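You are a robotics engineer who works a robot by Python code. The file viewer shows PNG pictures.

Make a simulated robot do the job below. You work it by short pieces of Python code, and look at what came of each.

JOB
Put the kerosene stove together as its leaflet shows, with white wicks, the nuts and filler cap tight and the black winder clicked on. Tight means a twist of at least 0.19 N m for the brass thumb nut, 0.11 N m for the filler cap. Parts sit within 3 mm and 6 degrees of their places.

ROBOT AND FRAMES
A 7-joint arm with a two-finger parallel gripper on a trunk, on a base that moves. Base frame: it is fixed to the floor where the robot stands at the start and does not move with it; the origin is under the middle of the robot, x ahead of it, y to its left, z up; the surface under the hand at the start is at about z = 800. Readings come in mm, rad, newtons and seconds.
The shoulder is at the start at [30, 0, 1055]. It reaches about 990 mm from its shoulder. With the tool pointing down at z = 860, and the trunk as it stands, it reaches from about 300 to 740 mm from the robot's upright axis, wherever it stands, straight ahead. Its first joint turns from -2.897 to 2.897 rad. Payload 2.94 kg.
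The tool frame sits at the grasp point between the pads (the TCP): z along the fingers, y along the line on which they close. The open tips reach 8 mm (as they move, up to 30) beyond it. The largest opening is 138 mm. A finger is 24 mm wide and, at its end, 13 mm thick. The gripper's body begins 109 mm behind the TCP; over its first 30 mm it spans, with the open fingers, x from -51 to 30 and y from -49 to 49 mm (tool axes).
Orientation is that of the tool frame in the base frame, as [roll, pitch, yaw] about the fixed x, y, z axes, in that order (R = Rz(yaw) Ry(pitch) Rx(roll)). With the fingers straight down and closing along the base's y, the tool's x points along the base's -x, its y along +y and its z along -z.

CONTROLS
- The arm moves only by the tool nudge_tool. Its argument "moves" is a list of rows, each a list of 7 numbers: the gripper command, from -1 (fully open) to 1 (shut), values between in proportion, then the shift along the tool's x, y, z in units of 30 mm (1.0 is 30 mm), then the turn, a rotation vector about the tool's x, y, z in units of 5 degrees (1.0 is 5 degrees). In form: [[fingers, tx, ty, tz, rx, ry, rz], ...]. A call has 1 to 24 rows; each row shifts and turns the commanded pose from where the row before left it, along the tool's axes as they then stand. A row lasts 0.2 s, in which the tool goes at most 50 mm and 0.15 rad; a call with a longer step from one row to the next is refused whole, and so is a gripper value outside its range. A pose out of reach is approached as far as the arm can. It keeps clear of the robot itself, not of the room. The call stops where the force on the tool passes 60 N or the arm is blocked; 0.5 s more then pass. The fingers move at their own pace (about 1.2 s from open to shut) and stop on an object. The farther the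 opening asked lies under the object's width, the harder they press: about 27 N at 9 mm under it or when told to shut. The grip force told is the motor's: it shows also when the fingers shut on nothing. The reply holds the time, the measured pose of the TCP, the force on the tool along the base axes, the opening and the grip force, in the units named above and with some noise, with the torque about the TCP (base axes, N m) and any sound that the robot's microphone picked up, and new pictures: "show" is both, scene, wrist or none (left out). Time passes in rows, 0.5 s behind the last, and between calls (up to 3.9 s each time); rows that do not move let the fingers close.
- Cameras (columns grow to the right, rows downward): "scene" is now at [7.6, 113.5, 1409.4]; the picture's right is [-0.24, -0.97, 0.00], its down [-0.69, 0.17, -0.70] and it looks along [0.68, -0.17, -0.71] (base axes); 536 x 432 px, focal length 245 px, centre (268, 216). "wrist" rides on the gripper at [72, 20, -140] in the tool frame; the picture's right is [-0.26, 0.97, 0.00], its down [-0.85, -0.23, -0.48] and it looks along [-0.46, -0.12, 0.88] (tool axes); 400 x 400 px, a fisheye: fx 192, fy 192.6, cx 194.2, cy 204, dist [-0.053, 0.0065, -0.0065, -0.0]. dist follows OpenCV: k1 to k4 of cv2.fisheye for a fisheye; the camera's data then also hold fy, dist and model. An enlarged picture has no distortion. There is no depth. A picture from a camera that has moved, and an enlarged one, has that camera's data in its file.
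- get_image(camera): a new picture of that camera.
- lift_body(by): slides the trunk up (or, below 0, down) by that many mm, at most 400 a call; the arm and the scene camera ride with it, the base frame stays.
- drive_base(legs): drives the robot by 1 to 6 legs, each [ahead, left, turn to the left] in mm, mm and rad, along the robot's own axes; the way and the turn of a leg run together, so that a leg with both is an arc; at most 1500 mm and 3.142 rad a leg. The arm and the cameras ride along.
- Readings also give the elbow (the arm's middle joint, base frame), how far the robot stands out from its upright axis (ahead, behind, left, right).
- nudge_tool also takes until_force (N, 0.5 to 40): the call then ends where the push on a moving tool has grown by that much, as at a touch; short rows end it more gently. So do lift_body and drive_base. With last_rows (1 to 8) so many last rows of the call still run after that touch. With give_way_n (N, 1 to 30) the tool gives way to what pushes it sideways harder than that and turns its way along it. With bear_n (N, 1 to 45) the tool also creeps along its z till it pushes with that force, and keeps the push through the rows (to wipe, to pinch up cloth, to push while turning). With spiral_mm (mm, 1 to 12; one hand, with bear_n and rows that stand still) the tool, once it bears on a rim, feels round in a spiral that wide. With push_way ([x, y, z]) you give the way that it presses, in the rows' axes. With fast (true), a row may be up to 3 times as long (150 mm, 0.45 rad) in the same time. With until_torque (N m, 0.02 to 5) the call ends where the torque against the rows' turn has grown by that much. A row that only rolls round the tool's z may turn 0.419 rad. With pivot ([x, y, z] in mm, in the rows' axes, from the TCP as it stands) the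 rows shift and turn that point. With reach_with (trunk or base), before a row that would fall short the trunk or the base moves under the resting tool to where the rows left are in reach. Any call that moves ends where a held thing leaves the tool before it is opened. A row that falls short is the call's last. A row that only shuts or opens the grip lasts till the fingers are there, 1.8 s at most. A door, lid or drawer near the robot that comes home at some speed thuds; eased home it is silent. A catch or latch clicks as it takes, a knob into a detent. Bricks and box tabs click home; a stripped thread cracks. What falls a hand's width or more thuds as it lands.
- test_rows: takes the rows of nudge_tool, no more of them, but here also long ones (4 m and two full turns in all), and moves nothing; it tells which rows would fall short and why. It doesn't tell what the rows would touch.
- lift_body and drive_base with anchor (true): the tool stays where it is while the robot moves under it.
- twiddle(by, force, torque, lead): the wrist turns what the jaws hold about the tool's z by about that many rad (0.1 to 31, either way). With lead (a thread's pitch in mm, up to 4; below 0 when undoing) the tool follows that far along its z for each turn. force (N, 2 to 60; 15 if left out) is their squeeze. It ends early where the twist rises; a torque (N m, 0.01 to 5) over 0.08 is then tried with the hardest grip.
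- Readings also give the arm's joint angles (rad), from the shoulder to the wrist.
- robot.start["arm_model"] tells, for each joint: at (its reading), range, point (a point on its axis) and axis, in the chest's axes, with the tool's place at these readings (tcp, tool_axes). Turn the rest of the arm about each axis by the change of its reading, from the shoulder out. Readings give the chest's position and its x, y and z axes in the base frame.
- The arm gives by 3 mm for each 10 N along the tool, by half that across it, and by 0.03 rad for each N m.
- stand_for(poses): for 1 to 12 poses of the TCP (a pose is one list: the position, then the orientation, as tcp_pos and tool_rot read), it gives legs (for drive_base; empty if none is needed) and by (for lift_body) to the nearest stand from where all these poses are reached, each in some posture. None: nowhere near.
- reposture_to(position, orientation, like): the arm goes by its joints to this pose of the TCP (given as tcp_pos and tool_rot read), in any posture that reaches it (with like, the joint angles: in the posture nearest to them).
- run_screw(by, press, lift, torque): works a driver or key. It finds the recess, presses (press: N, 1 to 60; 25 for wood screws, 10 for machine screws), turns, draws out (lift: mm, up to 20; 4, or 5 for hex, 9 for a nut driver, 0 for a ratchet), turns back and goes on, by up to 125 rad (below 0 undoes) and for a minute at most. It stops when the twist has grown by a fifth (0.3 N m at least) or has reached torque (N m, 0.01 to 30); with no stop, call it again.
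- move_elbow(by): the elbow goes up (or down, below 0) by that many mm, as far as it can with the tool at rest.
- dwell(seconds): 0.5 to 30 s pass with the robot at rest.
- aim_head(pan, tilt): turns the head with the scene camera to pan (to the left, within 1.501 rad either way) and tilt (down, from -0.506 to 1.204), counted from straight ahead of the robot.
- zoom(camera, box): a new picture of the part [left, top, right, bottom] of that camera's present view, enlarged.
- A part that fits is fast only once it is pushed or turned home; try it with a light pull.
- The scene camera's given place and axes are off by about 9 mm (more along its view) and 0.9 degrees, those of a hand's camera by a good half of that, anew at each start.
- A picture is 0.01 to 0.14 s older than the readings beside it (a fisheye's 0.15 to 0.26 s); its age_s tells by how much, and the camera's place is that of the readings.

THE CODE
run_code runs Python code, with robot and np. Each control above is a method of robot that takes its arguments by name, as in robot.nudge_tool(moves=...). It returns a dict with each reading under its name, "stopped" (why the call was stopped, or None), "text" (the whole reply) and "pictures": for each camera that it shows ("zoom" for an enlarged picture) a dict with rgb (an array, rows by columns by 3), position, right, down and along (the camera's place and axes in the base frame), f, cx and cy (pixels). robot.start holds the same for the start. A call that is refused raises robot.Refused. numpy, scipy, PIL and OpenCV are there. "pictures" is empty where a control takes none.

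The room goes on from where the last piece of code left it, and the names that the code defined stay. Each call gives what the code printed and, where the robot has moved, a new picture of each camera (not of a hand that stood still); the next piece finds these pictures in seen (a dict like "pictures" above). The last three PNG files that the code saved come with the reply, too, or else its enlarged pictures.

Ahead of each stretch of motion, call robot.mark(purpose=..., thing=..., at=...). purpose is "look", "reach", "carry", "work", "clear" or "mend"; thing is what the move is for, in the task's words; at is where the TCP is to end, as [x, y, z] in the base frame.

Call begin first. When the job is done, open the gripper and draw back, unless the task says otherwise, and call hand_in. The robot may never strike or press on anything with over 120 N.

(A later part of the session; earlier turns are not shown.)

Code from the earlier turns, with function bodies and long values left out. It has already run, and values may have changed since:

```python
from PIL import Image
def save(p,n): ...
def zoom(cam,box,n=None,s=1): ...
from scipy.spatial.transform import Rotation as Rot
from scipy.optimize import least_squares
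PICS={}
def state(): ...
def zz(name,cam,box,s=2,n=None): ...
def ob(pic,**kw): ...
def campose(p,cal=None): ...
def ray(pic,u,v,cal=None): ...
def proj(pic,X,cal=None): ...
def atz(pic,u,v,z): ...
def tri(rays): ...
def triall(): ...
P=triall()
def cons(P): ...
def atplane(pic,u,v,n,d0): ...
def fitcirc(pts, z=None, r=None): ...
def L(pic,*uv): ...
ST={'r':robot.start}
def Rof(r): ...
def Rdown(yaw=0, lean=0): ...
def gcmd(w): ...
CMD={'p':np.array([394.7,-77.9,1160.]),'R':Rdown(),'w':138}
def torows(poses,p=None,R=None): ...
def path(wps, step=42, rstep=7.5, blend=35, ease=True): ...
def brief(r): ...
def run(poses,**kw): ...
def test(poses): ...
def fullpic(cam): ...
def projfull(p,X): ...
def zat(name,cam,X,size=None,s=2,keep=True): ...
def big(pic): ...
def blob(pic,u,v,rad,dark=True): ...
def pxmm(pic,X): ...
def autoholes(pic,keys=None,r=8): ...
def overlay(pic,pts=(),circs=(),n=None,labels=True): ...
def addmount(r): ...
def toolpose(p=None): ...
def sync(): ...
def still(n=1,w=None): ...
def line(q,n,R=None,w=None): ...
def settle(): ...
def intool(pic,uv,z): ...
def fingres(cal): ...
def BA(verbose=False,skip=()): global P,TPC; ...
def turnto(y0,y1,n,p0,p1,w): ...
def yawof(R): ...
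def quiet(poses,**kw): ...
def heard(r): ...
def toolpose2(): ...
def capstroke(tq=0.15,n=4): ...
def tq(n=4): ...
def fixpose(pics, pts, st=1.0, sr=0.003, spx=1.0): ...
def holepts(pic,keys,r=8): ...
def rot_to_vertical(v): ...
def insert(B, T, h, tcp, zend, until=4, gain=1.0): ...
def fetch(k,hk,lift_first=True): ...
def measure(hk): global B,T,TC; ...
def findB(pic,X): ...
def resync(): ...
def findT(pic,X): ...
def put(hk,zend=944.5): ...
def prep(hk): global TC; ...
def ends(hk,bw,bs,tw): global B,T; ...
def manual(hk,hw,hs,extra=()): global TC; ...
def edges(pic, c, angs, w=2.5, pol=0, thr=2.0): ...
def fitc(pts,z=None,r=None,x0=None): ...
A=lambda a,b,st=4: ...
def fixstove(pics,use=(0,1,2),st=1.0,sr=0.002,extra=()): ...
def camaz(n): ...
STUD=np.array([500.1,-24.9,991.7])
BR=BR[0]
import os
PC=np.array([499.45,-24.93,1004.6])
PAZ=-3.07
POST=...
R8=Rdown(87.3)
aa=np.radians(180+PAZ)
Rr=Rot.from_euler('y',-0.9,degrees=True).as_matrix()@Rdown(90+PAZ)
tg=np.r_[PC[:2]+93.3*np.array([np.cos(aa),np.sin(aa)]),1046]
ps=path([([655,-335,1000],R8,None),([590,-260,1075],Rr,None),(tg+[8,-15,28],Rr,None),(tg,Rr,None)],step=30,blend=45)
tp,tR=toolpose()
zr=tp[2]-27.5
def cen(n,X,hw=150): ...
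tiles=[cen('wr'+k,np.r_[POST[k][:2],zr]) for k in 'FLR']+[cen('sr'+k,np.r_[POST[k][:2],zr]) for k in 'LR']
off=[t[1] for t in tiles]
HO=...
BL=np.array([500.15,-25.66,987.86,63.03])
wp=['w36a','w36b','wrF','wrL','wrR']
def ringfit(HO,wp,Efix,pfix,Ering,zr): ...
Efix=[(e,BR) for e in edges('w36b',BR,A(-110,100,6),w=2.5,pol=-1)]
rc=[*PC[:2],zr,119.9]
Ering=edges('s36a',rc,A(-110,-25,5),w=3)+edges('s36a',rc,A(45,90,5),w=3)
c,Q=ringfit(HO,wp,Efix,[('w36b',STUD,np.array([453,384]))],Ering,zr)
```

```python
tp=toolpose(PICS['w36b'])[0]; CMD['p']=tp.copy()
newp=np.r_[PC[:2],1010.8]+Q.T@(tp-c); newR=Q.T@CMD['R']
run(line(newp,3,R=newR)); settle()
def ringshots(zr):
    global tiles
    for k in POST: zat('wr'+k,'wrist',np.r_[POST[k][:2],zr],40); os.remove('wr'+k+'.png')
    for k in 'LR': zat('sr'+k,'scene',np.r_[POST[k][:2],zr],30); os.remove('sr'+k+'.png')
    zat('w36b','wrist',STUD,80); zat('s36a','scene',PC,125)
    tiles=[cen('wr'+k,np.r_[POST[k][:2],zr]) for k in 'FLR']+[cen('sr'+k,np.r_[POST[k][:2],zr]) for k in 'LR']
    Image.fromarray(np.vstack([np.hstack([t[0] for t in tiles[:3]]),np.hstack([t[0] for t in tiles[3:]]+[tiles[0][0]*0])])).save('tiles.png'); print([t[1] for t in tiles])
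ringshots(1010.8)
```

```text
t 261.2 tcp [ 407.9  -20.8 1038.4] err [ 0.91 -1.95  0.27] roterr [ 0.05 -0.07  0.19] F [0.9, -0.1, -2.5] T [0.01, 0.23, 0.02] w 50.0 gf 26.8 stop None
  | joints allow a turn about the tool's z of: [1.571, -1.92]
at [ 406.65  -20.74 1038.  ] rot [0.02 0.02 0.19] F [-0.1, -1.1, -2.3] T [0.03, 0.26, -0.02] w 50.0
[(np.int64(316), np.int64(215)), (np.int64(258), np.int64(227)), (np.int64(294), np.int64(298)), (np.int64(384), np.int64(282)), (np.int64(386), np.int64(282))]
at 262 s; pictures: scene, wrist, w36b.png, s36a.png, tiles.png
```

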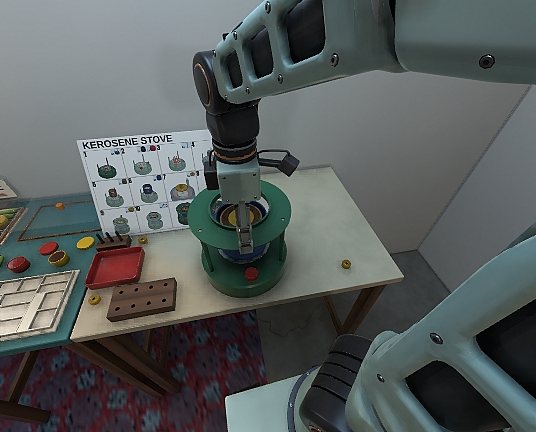

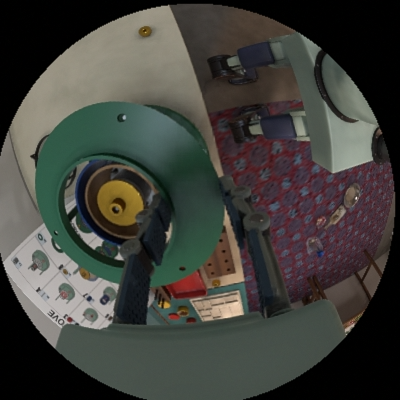

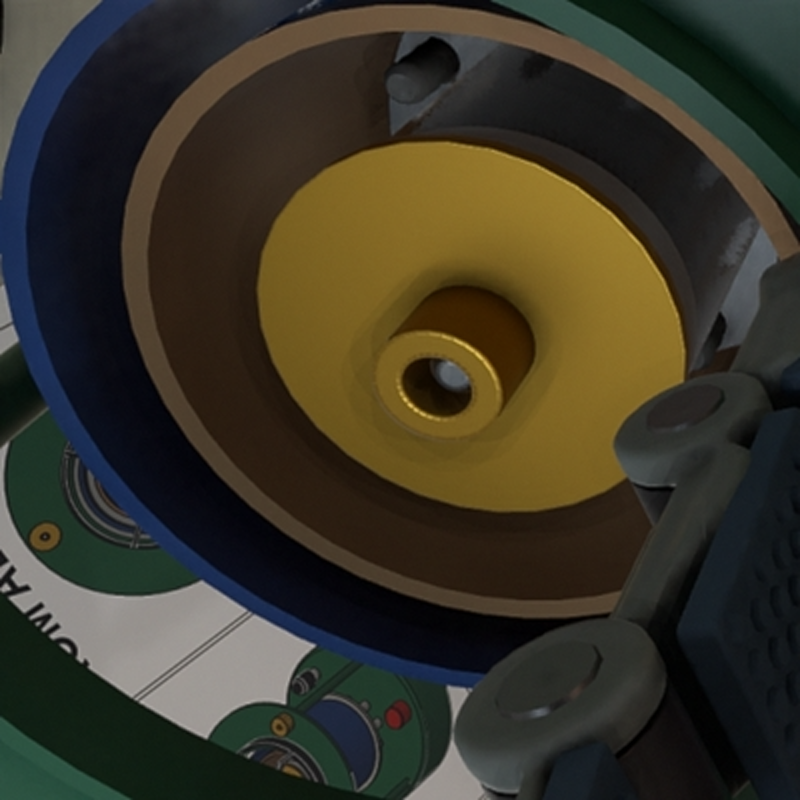

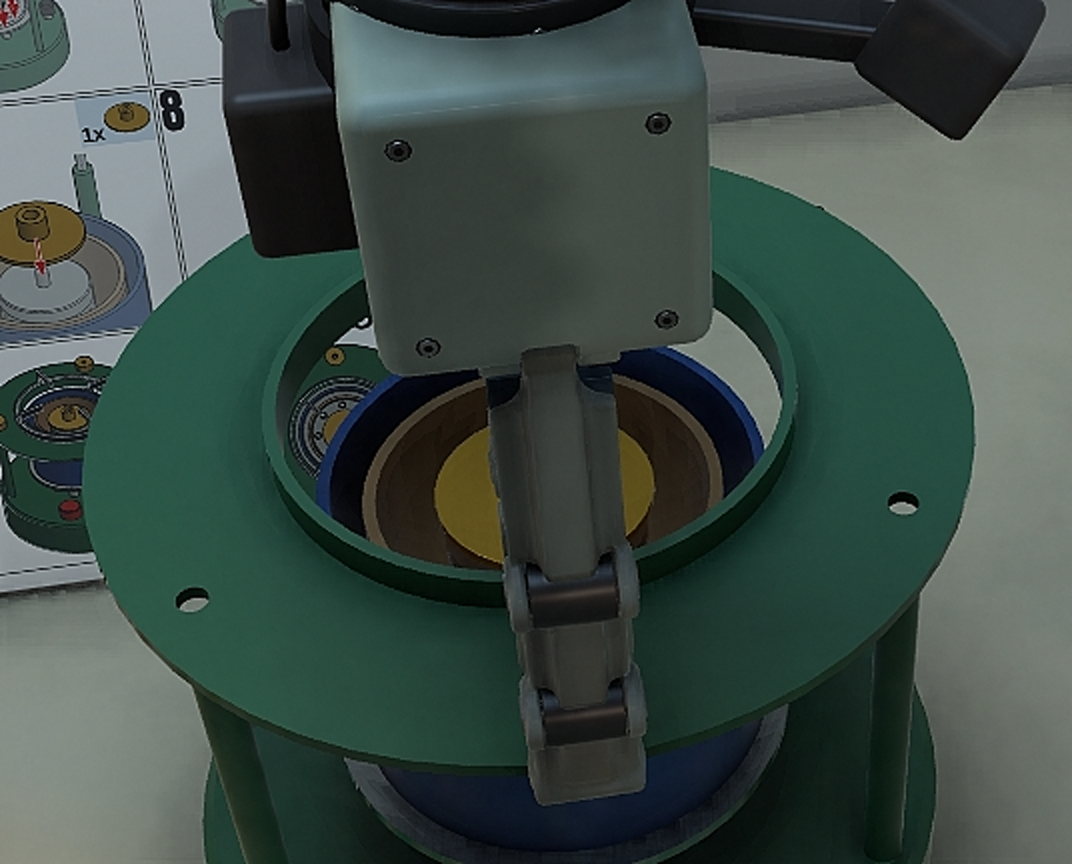

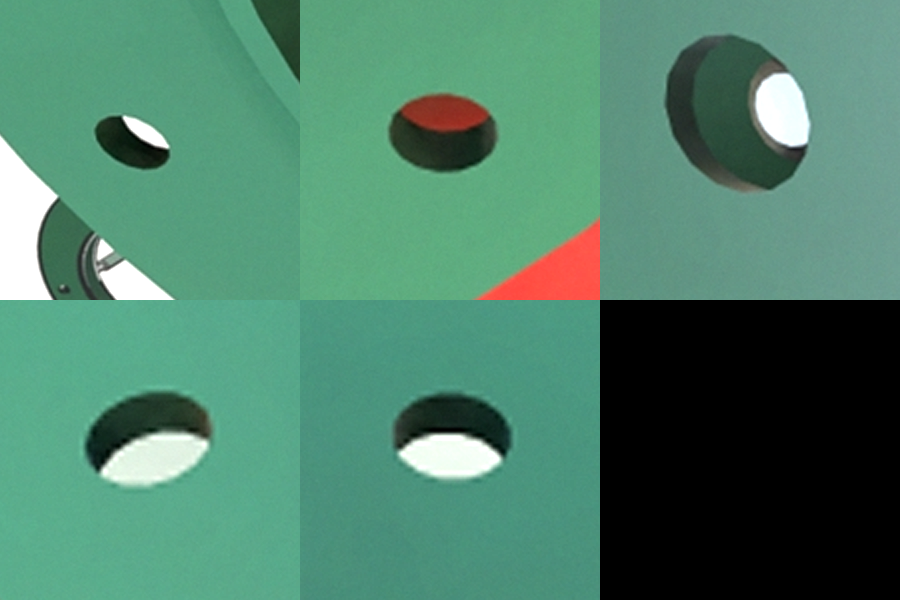

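```python
off=[t[1] for t in tiles]; zr=1010.8
HO=[('wrF','F',(132.5+off[0][0],142+off[0][1])),('wrL','L',(443.5-300+off[1][0],132.5+off[1][1])),('wrR','R',(737.5-600+off[2][0],113.5+off[2][1])),
    ('srL','L',(149+off[3][0],439-300+off[3][1])),('srR','R',(452.5-300+off[4][0],436-300+off[4][1]))]
Efix=[(e,BR) for e in edges('w36b',BR,A(-110,100,6),w=2.5,pol=-1)]
rc=[*PC[:2],zr,119.9]
Ering=edges('s36a',rc,A(-110,-25,5),w=3)+edges('s36a',rc,A(45,90,5),w=3)
c,Q=ringfit(HO,wp[1:],Efix,[('w36b',STUD,np.array([451,374])),('wrR',POST['R'],np.array([783-600+off[2][0],110+off[2][1]]))],Ering,zr)
E=np.array([c+Q@np.r_[POST[k][:2]-PC[:2],0]-POST[k] for k in POST]); print(E)
if np.abs(E[:,:2]).max()<1.6:
    tp=toolpose(PICS['w36b'])[0]; CMD['p']=tp.copy()
    newp=np.r_[PC[:2],c[2]-2]+Q.T@(tp-c); newR=Q.T@CMD['R']
    ps=line(newp,1,R=newR)+[(newp-[0,0,2*(i+1)],newR,0) for i in range(11)]
    r=run(ps,until_force=5); print(toolpose2()[0], 'ring top',c[2]+toolpose2()[0][2]-tp[2])
    zat('s37a','scene',PC,125)
```

```text
cam [0.48 1.79 0.88] [0.01 0.01 0.05] ring [ 0.12 -0.11  1.33] [-0.1  -0.26 -0.02] hole res mm [ 0.01 -0.01  0.01  0.01 -0.04 -0.   -0.   -0.   -0.03  0.03]
[[ 0.11 -0.14  8.01]
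 [ 0.15 -0.1   7.16]
 [ 0.09 -0.09  7.42]]
t 264.7 tcp [ 406.9  -19.8 1020. ] err [-0.15 -0.92  4.7 ] roterr [-0.08  0.03  0.23] F [-0.8, 0.4, -2.2] T [0.03, 0.17, -0.01] w 50.0 gf 26.9 stop stopped in row 12: the force on the tool changed by as much as was asked; the commanded pose now lies on the row's line, as far along as the tool got
  | joints allow a turn about the tool's z of: [1.047, -1.92] | stopped in row 12: the force on the tool changed by as much as was asked; the commanded pose now lies on the row's line, as far along as the tool got
[ 406.49  -19.95 1020.07] ring top 993.3226249025774
at 265 s; pictures: scene, wrist, s37a.png
```

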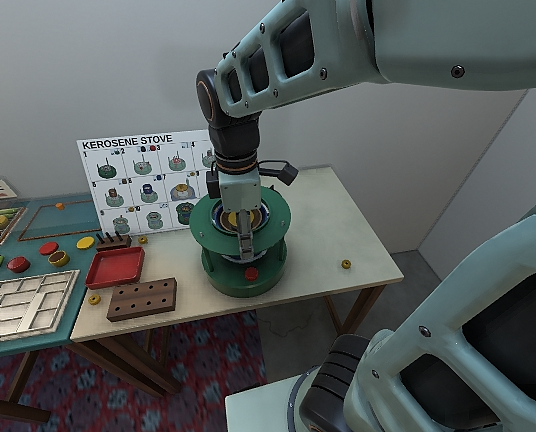

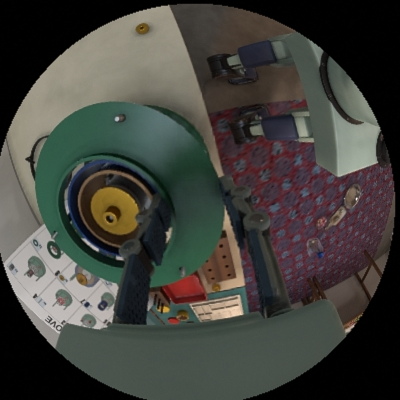

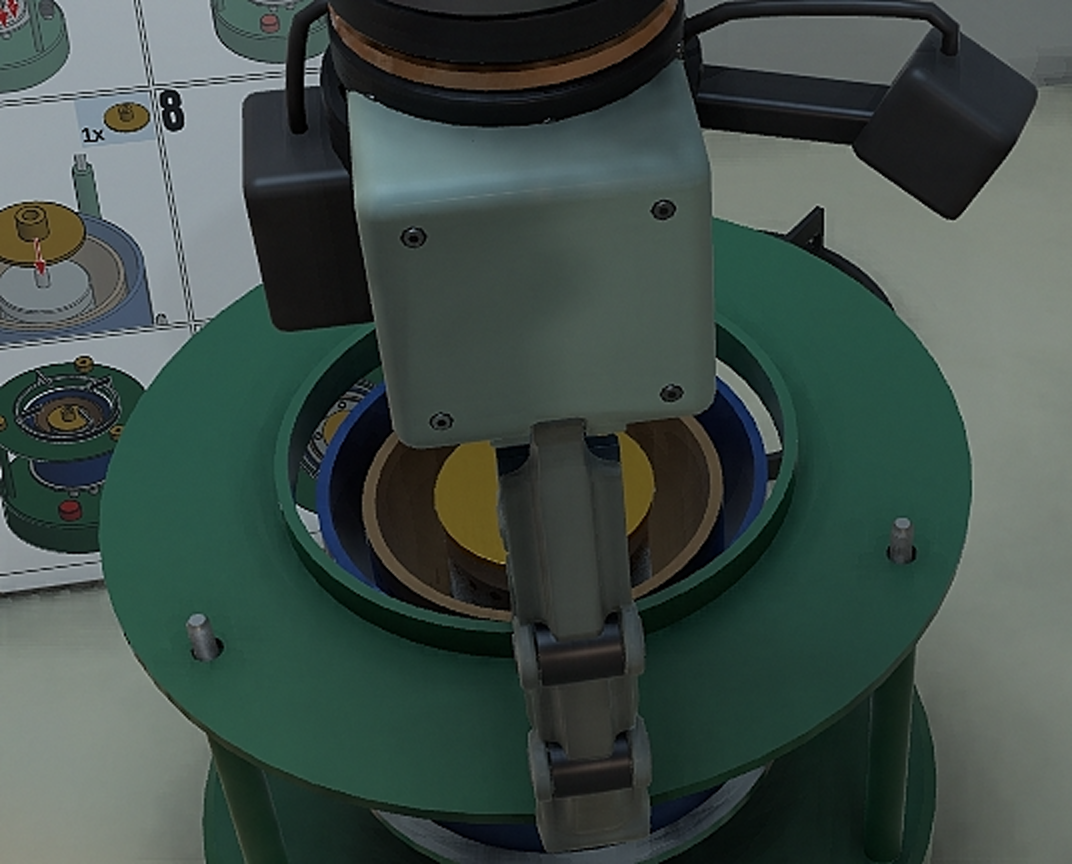

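```python
p=toolpose2()[0]; CMD.update(p=p.copy(),R=newR,w=0)
robot.mark(purpose='clear',thing='top ring',at=list(p+[0,0,45]))
run([(p,newR,62)])
n=P['nutR']; print(n); R9=Rdown(90)
robot.mark(purpose='reach',thing='brass thumb nut',at=[n[0],n[1],832])
ps=path([(p+[0,0,45],newR,62),([405,-190,1060],R9,48),([n[0],n[1],960],R9,42),([n[0],n[1],862],R9,42)],blend=35)
run(ps); settle()
zat('w38a','wrist',n,67); overlay('w38a',P)
zat('s38a','scene',PC,125); overlay('s38a',POST,[[*PC[:2],991.6,119.9],[*PC[:2],1001.6,71.7]])
zat('s38b','scene',n,50); overlay('s38b',P)
```

```text
t 265.2 tcp [ 407.1  -19.8 1020.1] err [0.61 0.15 0.03] roterr [-0.03  0.03  0.17] F [-0.5, 0.2, -1.2] T [0.0, 0.03, 0.0] w 61.5 gf 0.0 stop None
  | mean force: [-0.09, -0.15, -0.6] | joints allow a turn about the tool's z of: [1.047, -1.92]
[ 415.32 -304.01  813.01]
t 268.3 tcp [ 414.6 -303.   860.2] err [-0.72  1.01 -1.8 ] roterr [0.4  0.03 0.27] F [-0.2, -0.7, 0.2] T [-0.04, -0.03, 0.0] w 42.1 gf 0.1 stop None
  | joints allow a turn about the tool's z of: [6.283, -1.92]
at [ 413.48 -304.41  860.03] rot [ 0.36 -0.04  0.33] F [0.2, 0.1, -0.5] T [-0.04, 0.0, 0.0] w 42.1
at 269 s; pictures: scene, wrist, w38a.png, s38a.png, s38b.png
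```

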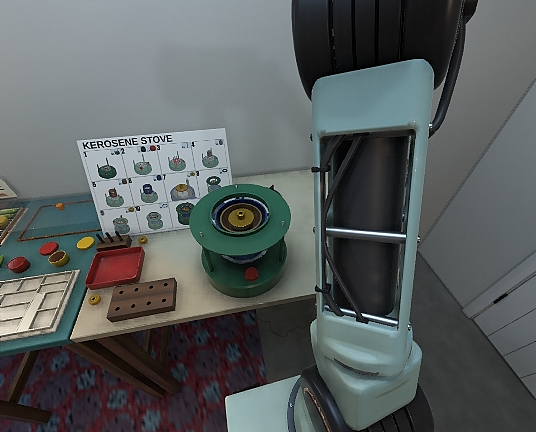

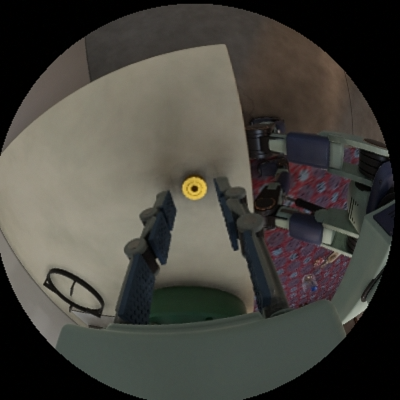

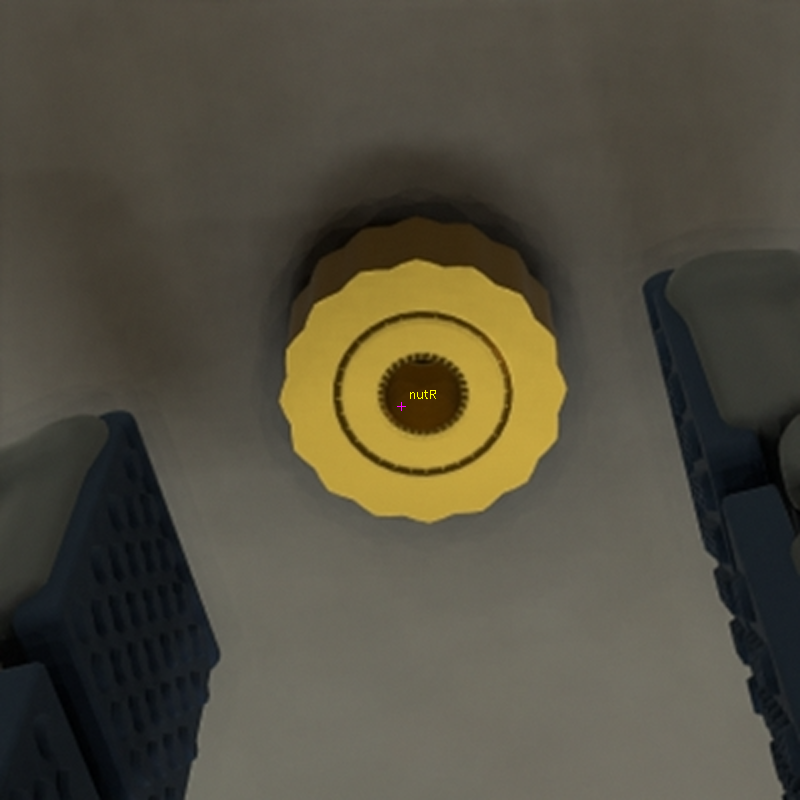

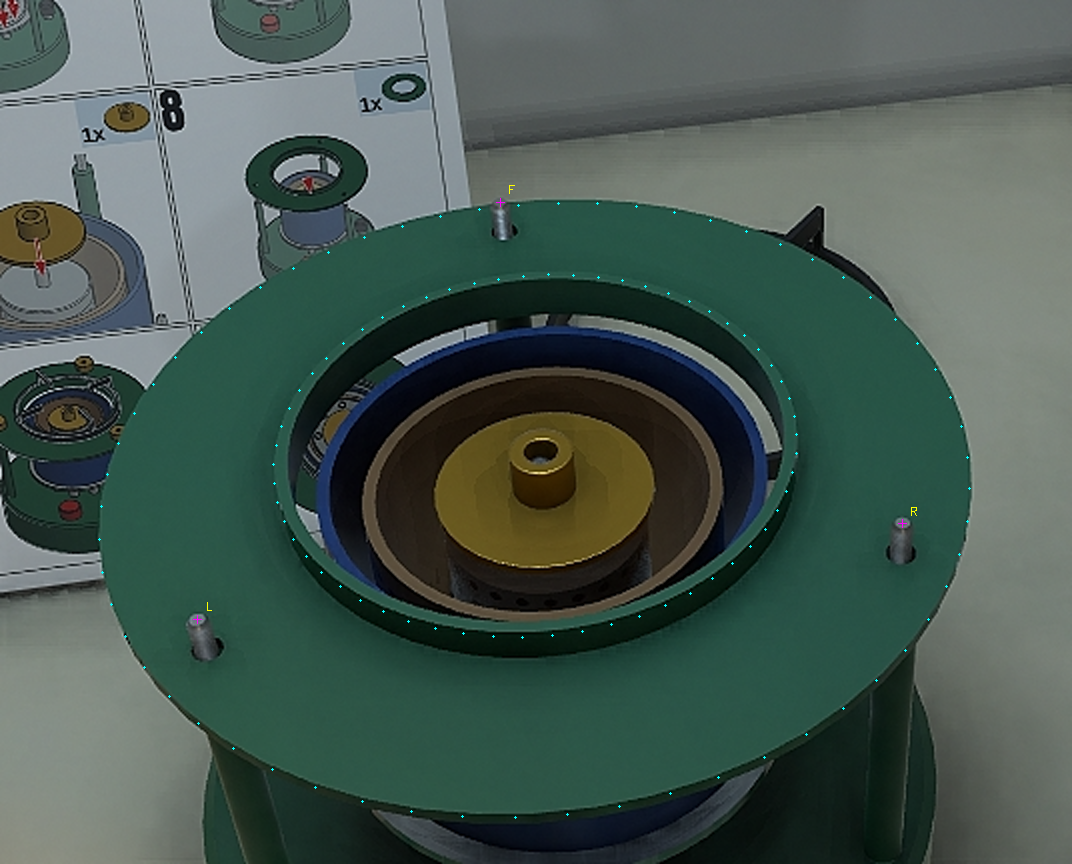

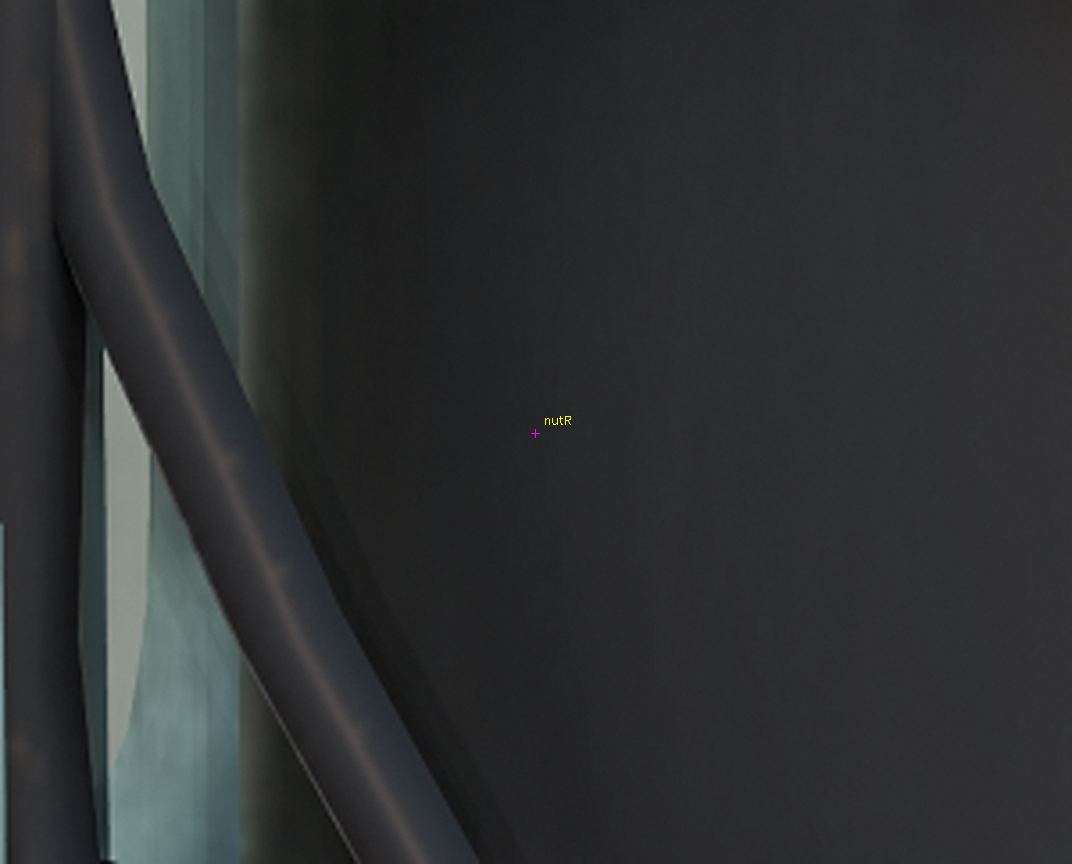

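```python
X=atz('w38a',423,394,812.6); print(X,np.linalg.norm(atz('w38a',279,402,812.6)-atz('w38a',567,388,812.6)),'hole',np.linalg.norm(atz('w38a',379,394,812.6)-atz('w38a',468,394,812.6)))
sync()
q=np.r_[X[:2],833.5]
run(path([(q,R9,38)],step=16)); settle()
zat('w39a','wrist',X,67)
tp,tR=toolpose(); overlay('w39a',dict(axis=np.r_[tp[:2],812.6]))
```

```text
[ 413.12 -304.49  812.6 ] 25.8542675378111 hole 7.976615777523052
t 269.6 tcp [ 415.6 -302.2  834.2] err [2.48 2.29 0.7 ] roterr [ 0.06  0.15 -0.18] F [-0.3, 0.5, 0.5] T [0.0, 0.02, -0.01] w 37.4 gf 0.1 stop None
  | joints allow a turn about the tool's z of: [6.283, -1.92]
at [ 415.4  -302.6   835.02] rot [ 0.02  0.15 -0.2 ] F [-0.2, -0.1, 0.0] T [0.02, 0.01, -0.01] w 37.4
at 270 s; pictures: scene, wrist, w39a.png
```

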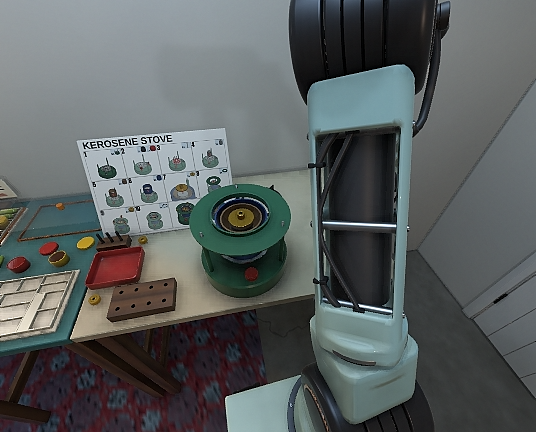

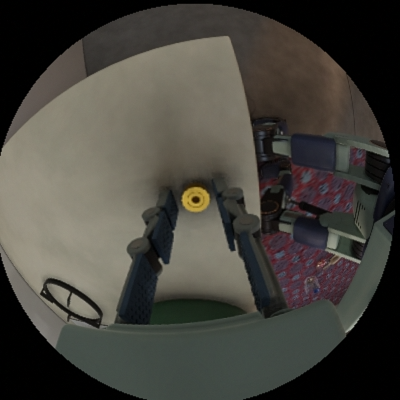

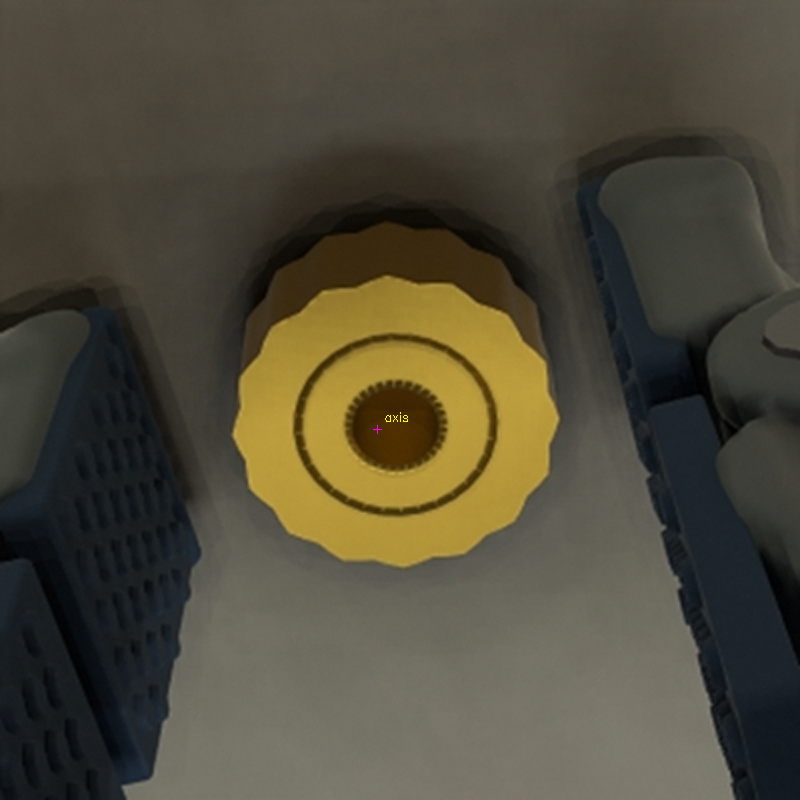

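```python
q=CMD['p']+[-1.2,0,-0.5]
r=run([(q,R9,0)]); zg=toolpose2()[0][2]; NB=zg-799.3; print(NB)
RN=Rdown(140); pt=POST['R']
robot.mark(purpose='carry',thing='brass thumb nut',at=[pt[0],pt[1],1036])
CMD['p']=toolpose2()[0]
tg=np.r_[pt[:2],pt[2]+NB+9]
ps=path([(CMD['p']+[0,8,150],Rdown(105),None),([432,-175,1072],Rdown(134),None),(tg+[0,0,18],RN,None),(tg,RN,None)],blend=35)
test(ps)
if r['grip_width']>20:
    r=run(ps); print(r['joint angles']); settle()
    zat('w40a','wrist',pt+[0,0,15],67); zat('w40b','wrist',PC,130); zat('s40a','scene',pt+[0,0,10],60)
    overlay('w40a',POST); overlay('w40b',dict(s=STUD,**POST),[BR,BL]); overlay('s40a',POST)
```

```text
t 270.8 tcp [ 413.  -302.8  832.6] err [ 1.08  1.69 -0.4 ] roterr [ 0.06  0.09 -0.18] F [-0.7, -0.5, 0.3] T [0.01, 0.0, -0.03] w 25.3 gf 26.8 stop None
  | joints allow a turn about the tool's z of: [6.283, -1.92]
33.77776606689895
11 rows every row is in reach
t 273.4 tcp [ 443.6 -112.6 1047. ] err [ 1.5   0.4  -0.38] roterr [-0.08  0.14 -0.39] F [-0.9, 0.6, -0.6] T [0.01, 0.0, 0.01] w 25.3 gf 26.9 stop None
  | joints allow a turn about the tool's z of: [5.411, -0.524]
[-0.59, -0.089, -0.578, 2.023, -0.056, 1.196, -2.403]
at [ 444.69 -113.41 1045.77] rot [-0.15  0.06 -0.47] F [-0.6, -0.5, -0.2] T [0.02, 0.01, 0.01] w 25.3
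at 274 s; pictures: scene, wrist, w40a.png, w40b.png, s40a.png
```

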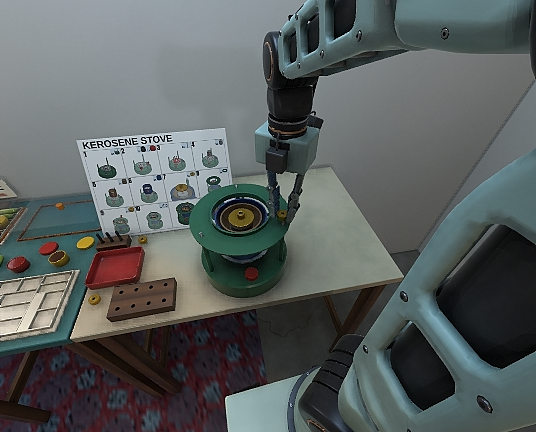

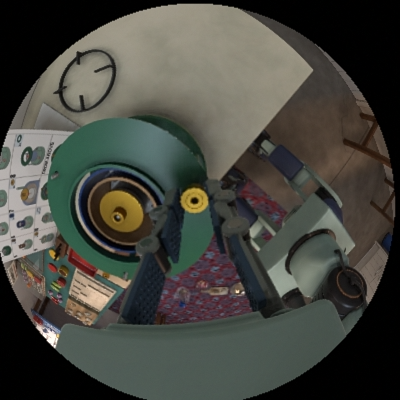

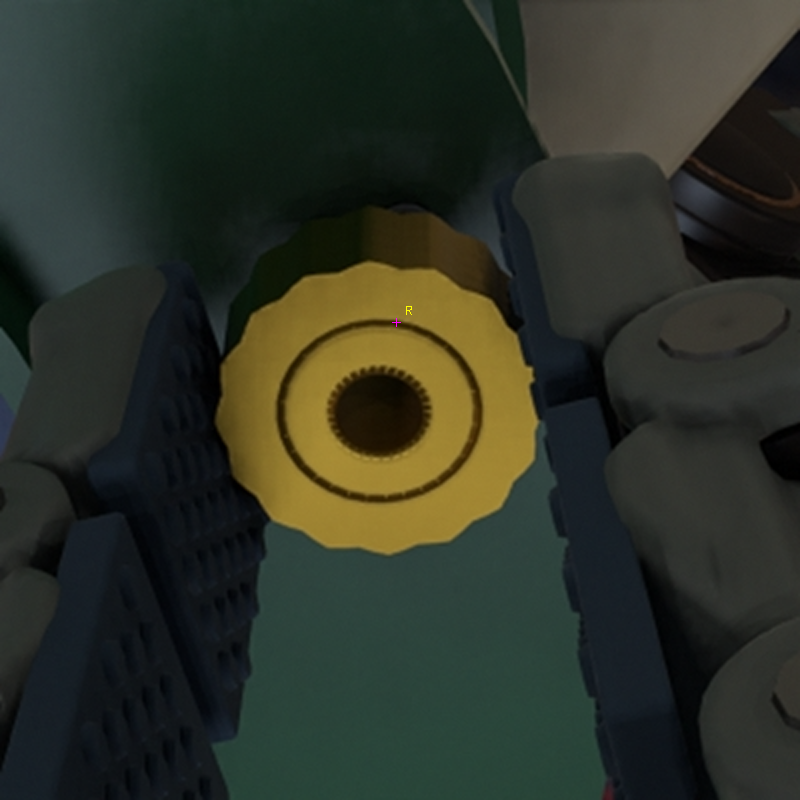

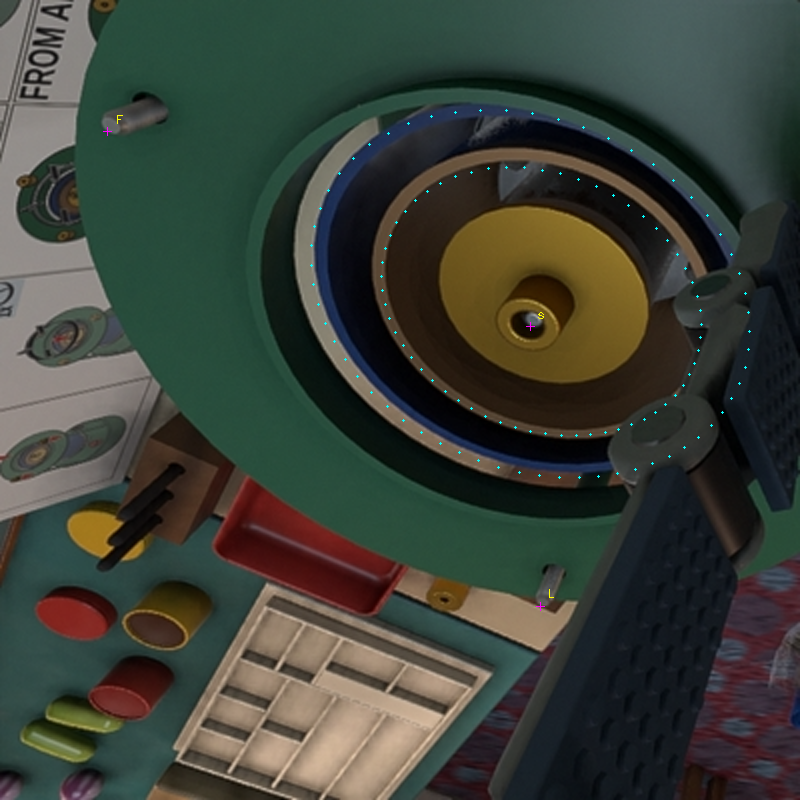

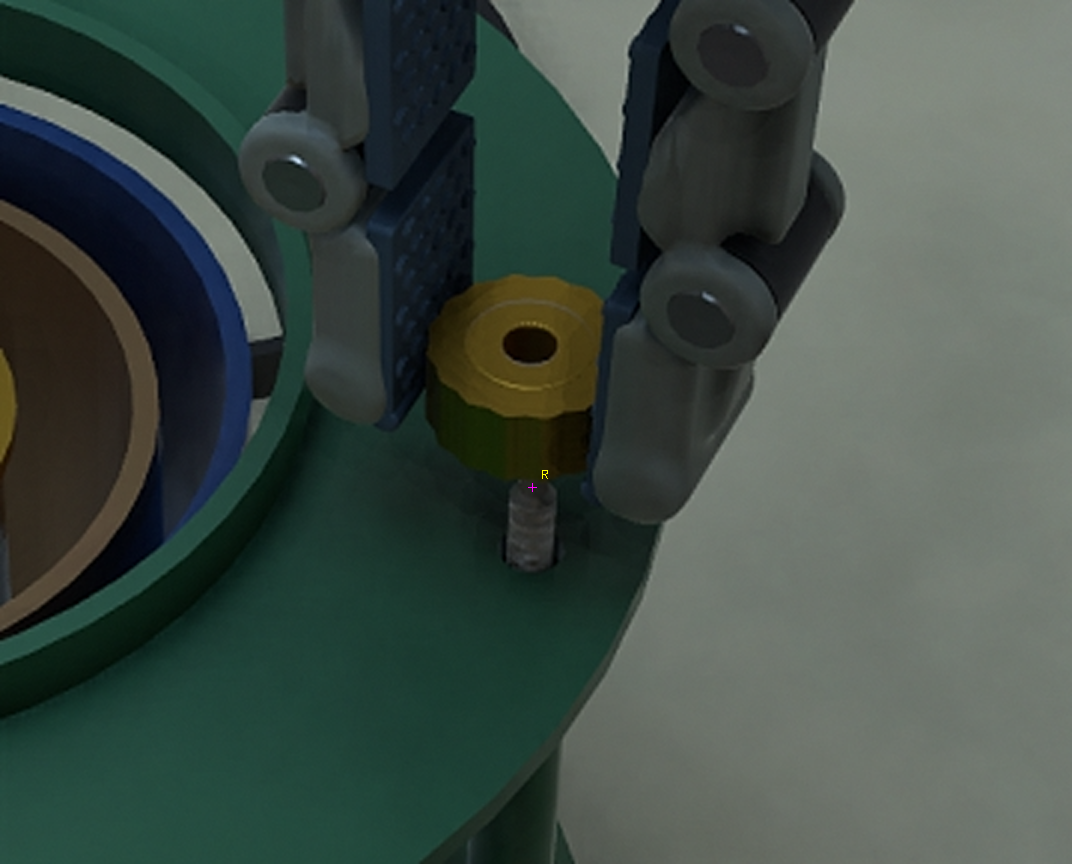

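```python
def nutmeasure(wa,wb,sa,pts,uw,us,pt,arcs=A(0,360,6)):
    ex=[(e,BR) for e in edges(wb,BR,arcs,w=3,pol=-1)]
    fixpose([wa,wb],[(wb,X,np.array(uv)) for X,uv in pts],st=1.3,sr=0.003)
    ex=[(e,BR) for e in edges(wb,BR,arcs,w=1.2,pol=-1)]
    for X,uv in pts: ex+=[((wb,*uv),[*X,0])]*5
    fixstove([wa,wb],use=(),extra=ex,st=1.3,sr=0.003)
    tp,tR=toolpose(PICS[wa])
    if us is not None:
        X,e=tri([ray(wa,*uw),ray(sa,*us)]); print('tri',X,e,'tool',tR.T@(X-tp),'off',X-pt)
    X2=atz(wa,*uw,tp[2]-NB+13.3); print('wrist only',X2-pt,tR.T@(X2-tp))
    return (X if us is not None else X2),tp
X,tp=nutmeasure('w40a','w40b','s40a',[(POST['F'],(111,125)),(POST['L'],(544,599)),(STUD,(533,319))],(380,412),(530,343),pt)
overlay('w40b',dict(s=STUD,**POST),[BR,BL])
```

```text
fix w40a [-0.27  1.33  0.79] [ 0.14  0.09 -0.15] res 0.7 3
fix w40a [0.14 1.56 1.04] [ 0.07  0.19 -0.16] in 65 69
tri [ 444.52 -112.42 1027.76] [np.float64(0.03751589072088204), np.float64(0.03751589072104744)] tool [ 0.6   0.58 19.27] off [ 2.42  0.59 23.16]
wrist only [ 2.04  1.07 21.95] [ 0.01  0.45 20.48]
at 274 s; pictures: w40b.png
```

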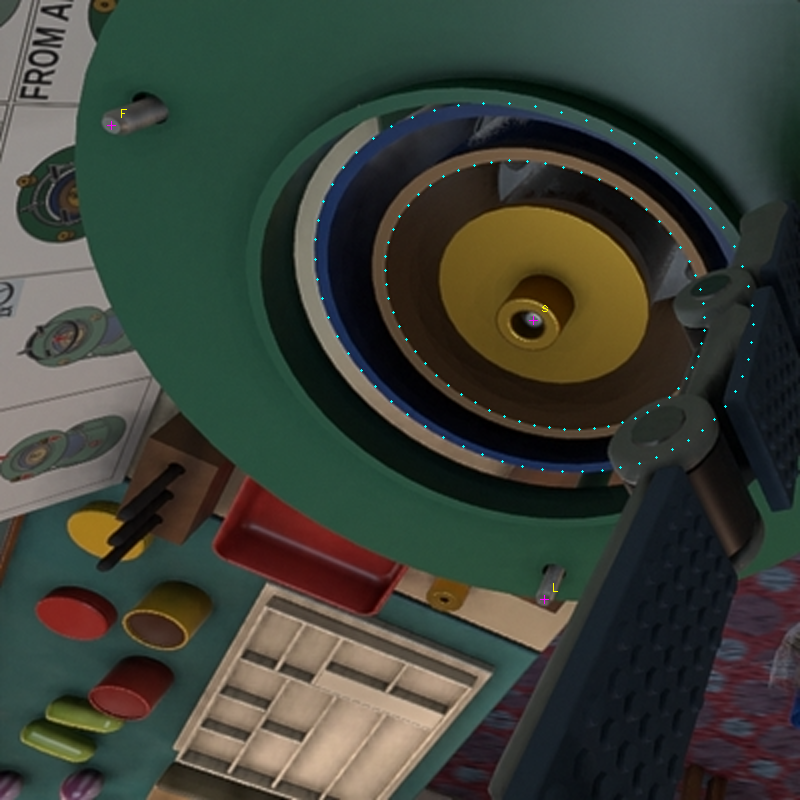

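```python
def seton(X,tp,pt):
    global NT
    NT=tp[2]-X[2]
    CMD['p']=tp.copy(); q=tp+np.r_[pt[:2]-X[:2],pt[2]+13.5+3-X[2]]
    ps=line(q,2)+[(q-[0,0,1.5*(i+1)],CMD['R'],0) for i in range(8)]
    r=run(ps,until_force=3); t=toolpose2()[0]; print('nut top',t[2]-NT,t); return r
r=seton(X,tp,pt)
zat('s41a','scene',pt+[0,0,10],60); overlay('s41a',{z:np.r_[pt[:2],z] for z in (1005,1010,1015,1020)})
```

```text
t 276.4 tcp [ 441.9 -113.5 1031.9] err [-0.21 -1.35  3.53] roterr [-0.06 -0.02 -0.45] F [0.2, 0.3, 0.2] T [0.01, -0.04, -0.03] w 25.3 gf 27.0 stop stopped in row 10: the force on the tool changed by as much as was asked; the commanded pose now lies on the row's line, as far along as the tool got
  | joints allow a turn about the tool's z of: [5.411, -0.524] | stopped in row 10: the force on the tool changed by as much as was asked; the commanded pose now lies on the row's line, as far along as the tool got
nut top 1011.8328398059464 [ 441.74 -114.02 1031.1 ]
at 276 s; pictures: scene, wrist, s41a.png
```

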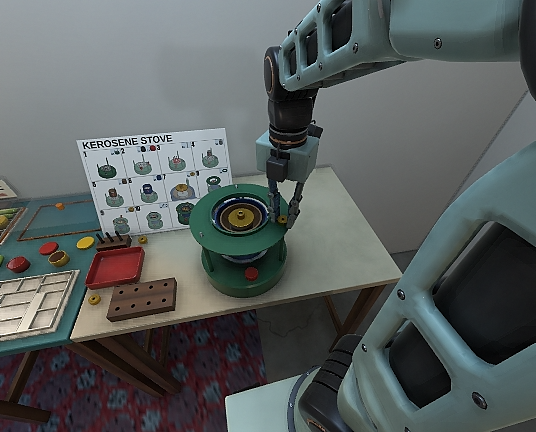

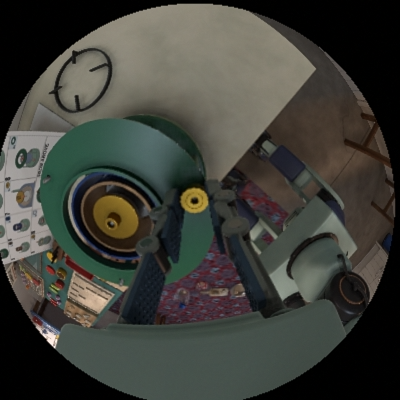

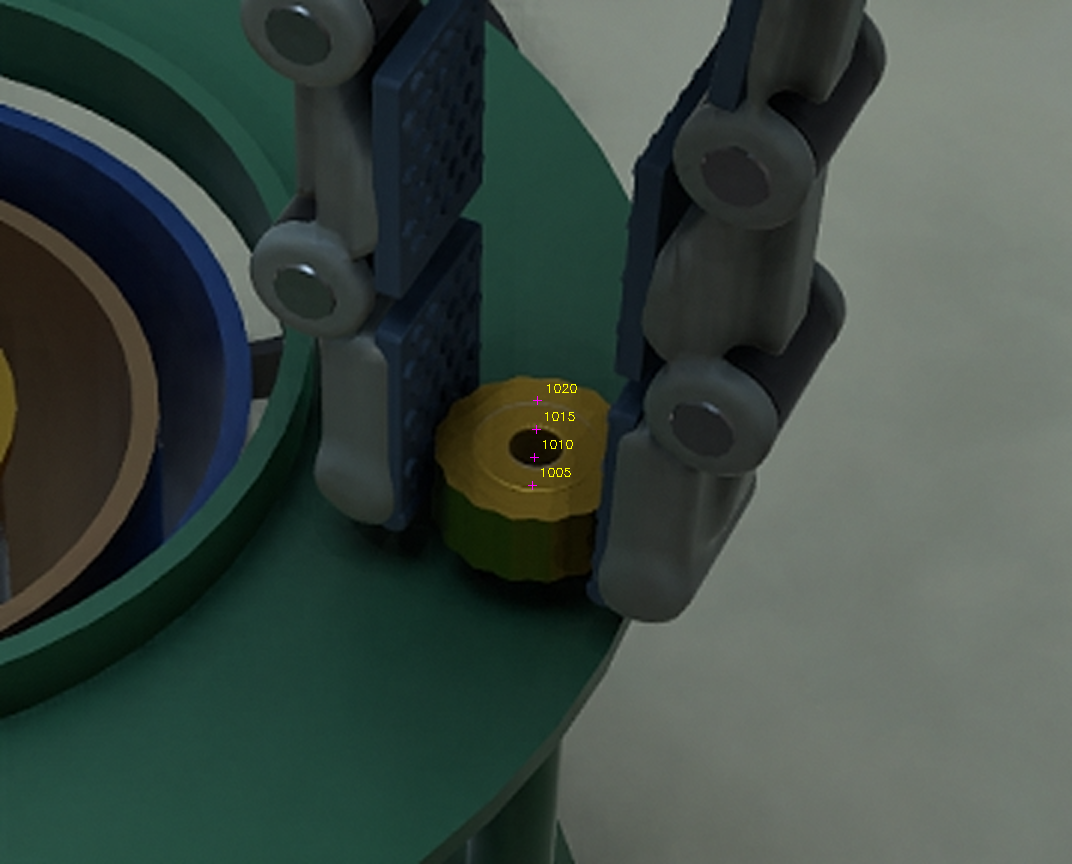

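```python
robot.mark(purpose='work',thing='brass thumb nut',at=[pt[0],pt[1],1025])
z0=toolpose2()[0]
r=robot.nudge_tool(moves=[[1,0,0,0,0,0,2.0]]+[[1,0,0,0,0,0,4.0]]*13+[[1,0,0,0,0,0,2.0]],bear_n=2.5,until_torque=0.15); ST['r']=r; brief(r)
print(toolpose2()[0],toolpose2()[0]-z0,yawof(toolpose()[1]),r['joint angles'])
zat('s41a','scene',pt+[0,0,10],60); overlay('s41a',{z:np.r_[pt[:2],z] for z in (1005,1010,1015,1020)})
```

```text
t 279.9 tcp [ 442.2 -114.1 1030. ] err [ 0.3 -0.6 -1.9] roterr [ 0.26  0.12 79.87] F [0.2, 3.2, 3.2] T [0.06, 0.0, 0.0] w 25.3 gf 27.1 stop None
  | joints allow a turn about the tool's z of: [0.524, -5.411]
[ 441.78 -113.41 1029.99] [ 0.04  0.61 -1.12] -140.72076112785962 [-0.251, -0.068, -0.271, 2.063, -0.017, 1.147, 2.442]
at 280 s; pictures: scene, wrist, s41a.png
```

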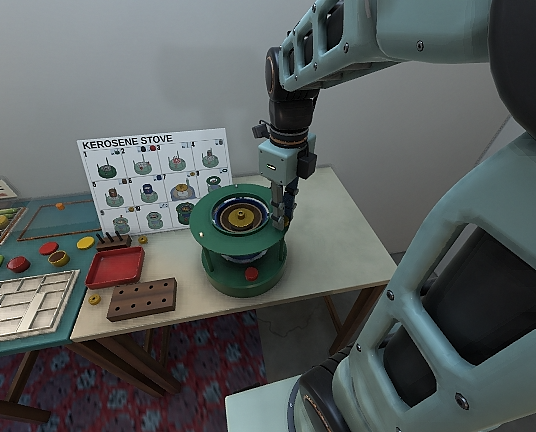

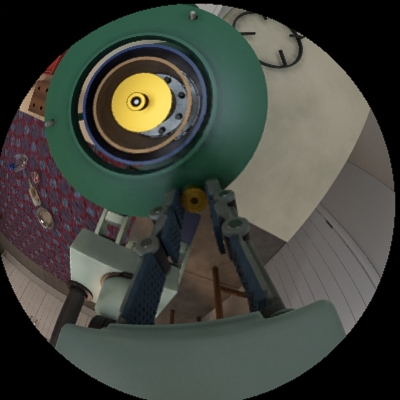

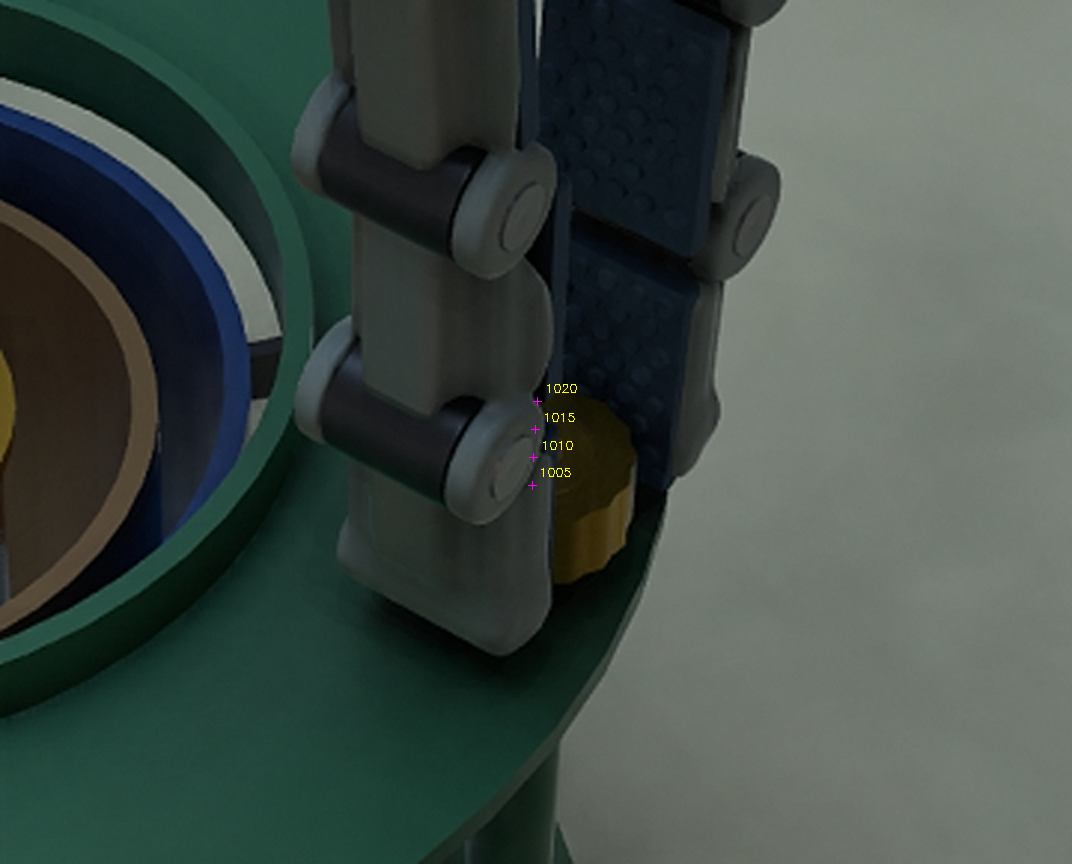

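```python
def rollrows(g,deg,step=21.,dz=0):
    n=int(np.ceil(abs(deg)/step))+1; v=np.ones(n); v[0]=v[-1]=.5; v=v/v.sum()
    return [[g,0,0,dz/30*a,0,0,deg*a/5] for a in v]
def j7(): return ST['r']['joint angles'][6]
def nutstroke(lim=2.65,dz=0.0,tq=0.1):
    back=np.degrees(j7()+lim); go=gcmd(31.5); gs=gcmd(21.0)
    Fz=max(ST['r']['ft_force'][2],0)
    r=robot.nudge_tool(moves=[[go,0,0,0,0,0,0]]+rollrows(go,-back,23,dz=dz-0.3*Fz)+[[go,0,0,0,0,0,0],[gs,0,0,0,0,0,0]]); ST['r']=r
    t0=toolpose2()[0]; s0=(r['ft_force'],r['grasp_force'],r['stopped'],heard(r))
    fw=np.degrees(lim-j7())
    r=robot.nudge_tool(moves=rollrows(gs,fw,20),bear_n=1.5,until_torque=tq); ST['r']=r
    t1=toolpose2()[0]
    print(t0,s0,'->',t1,'F',r['ft_force'],'T',r['torque'],'j7',j7(),'w',r['grip_width'],r['stopped'],heard(r))
    return r
for i in range(2):
    r=nutstroke()
    if r['stopped']: break
zat('s41a','scene',pt+[0,0,10],60); overlay('s41a',{z:np.r_[pt[:2],z] for z in (1005,1010,1015,1020)})
zat('w41a','wrist',pt,67)
```

```text
[ 441.77 -113.47 1029.79] ([1.4, 3.1, -0.3], 10.3, None, []) -> [ 442.06 -113.22 1029.81] F [0.3, 3.0, 1.0] T [0.05, -0.02, 0.03] j7 2.621 w 24.7 None []
[ 442.75 -113.54 1028.01] ([0.8, 2.9, 0.9], 10.2, None, []) -> [ 442.38 -113.7  1026.68] F [1.2, 3.4, 0.8] T [0.1, -0.02, 0.04] j7 2.635 w 24.7 None []
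at 297 s; pictures: scene, wrist, s41a.png, w41a.png
```

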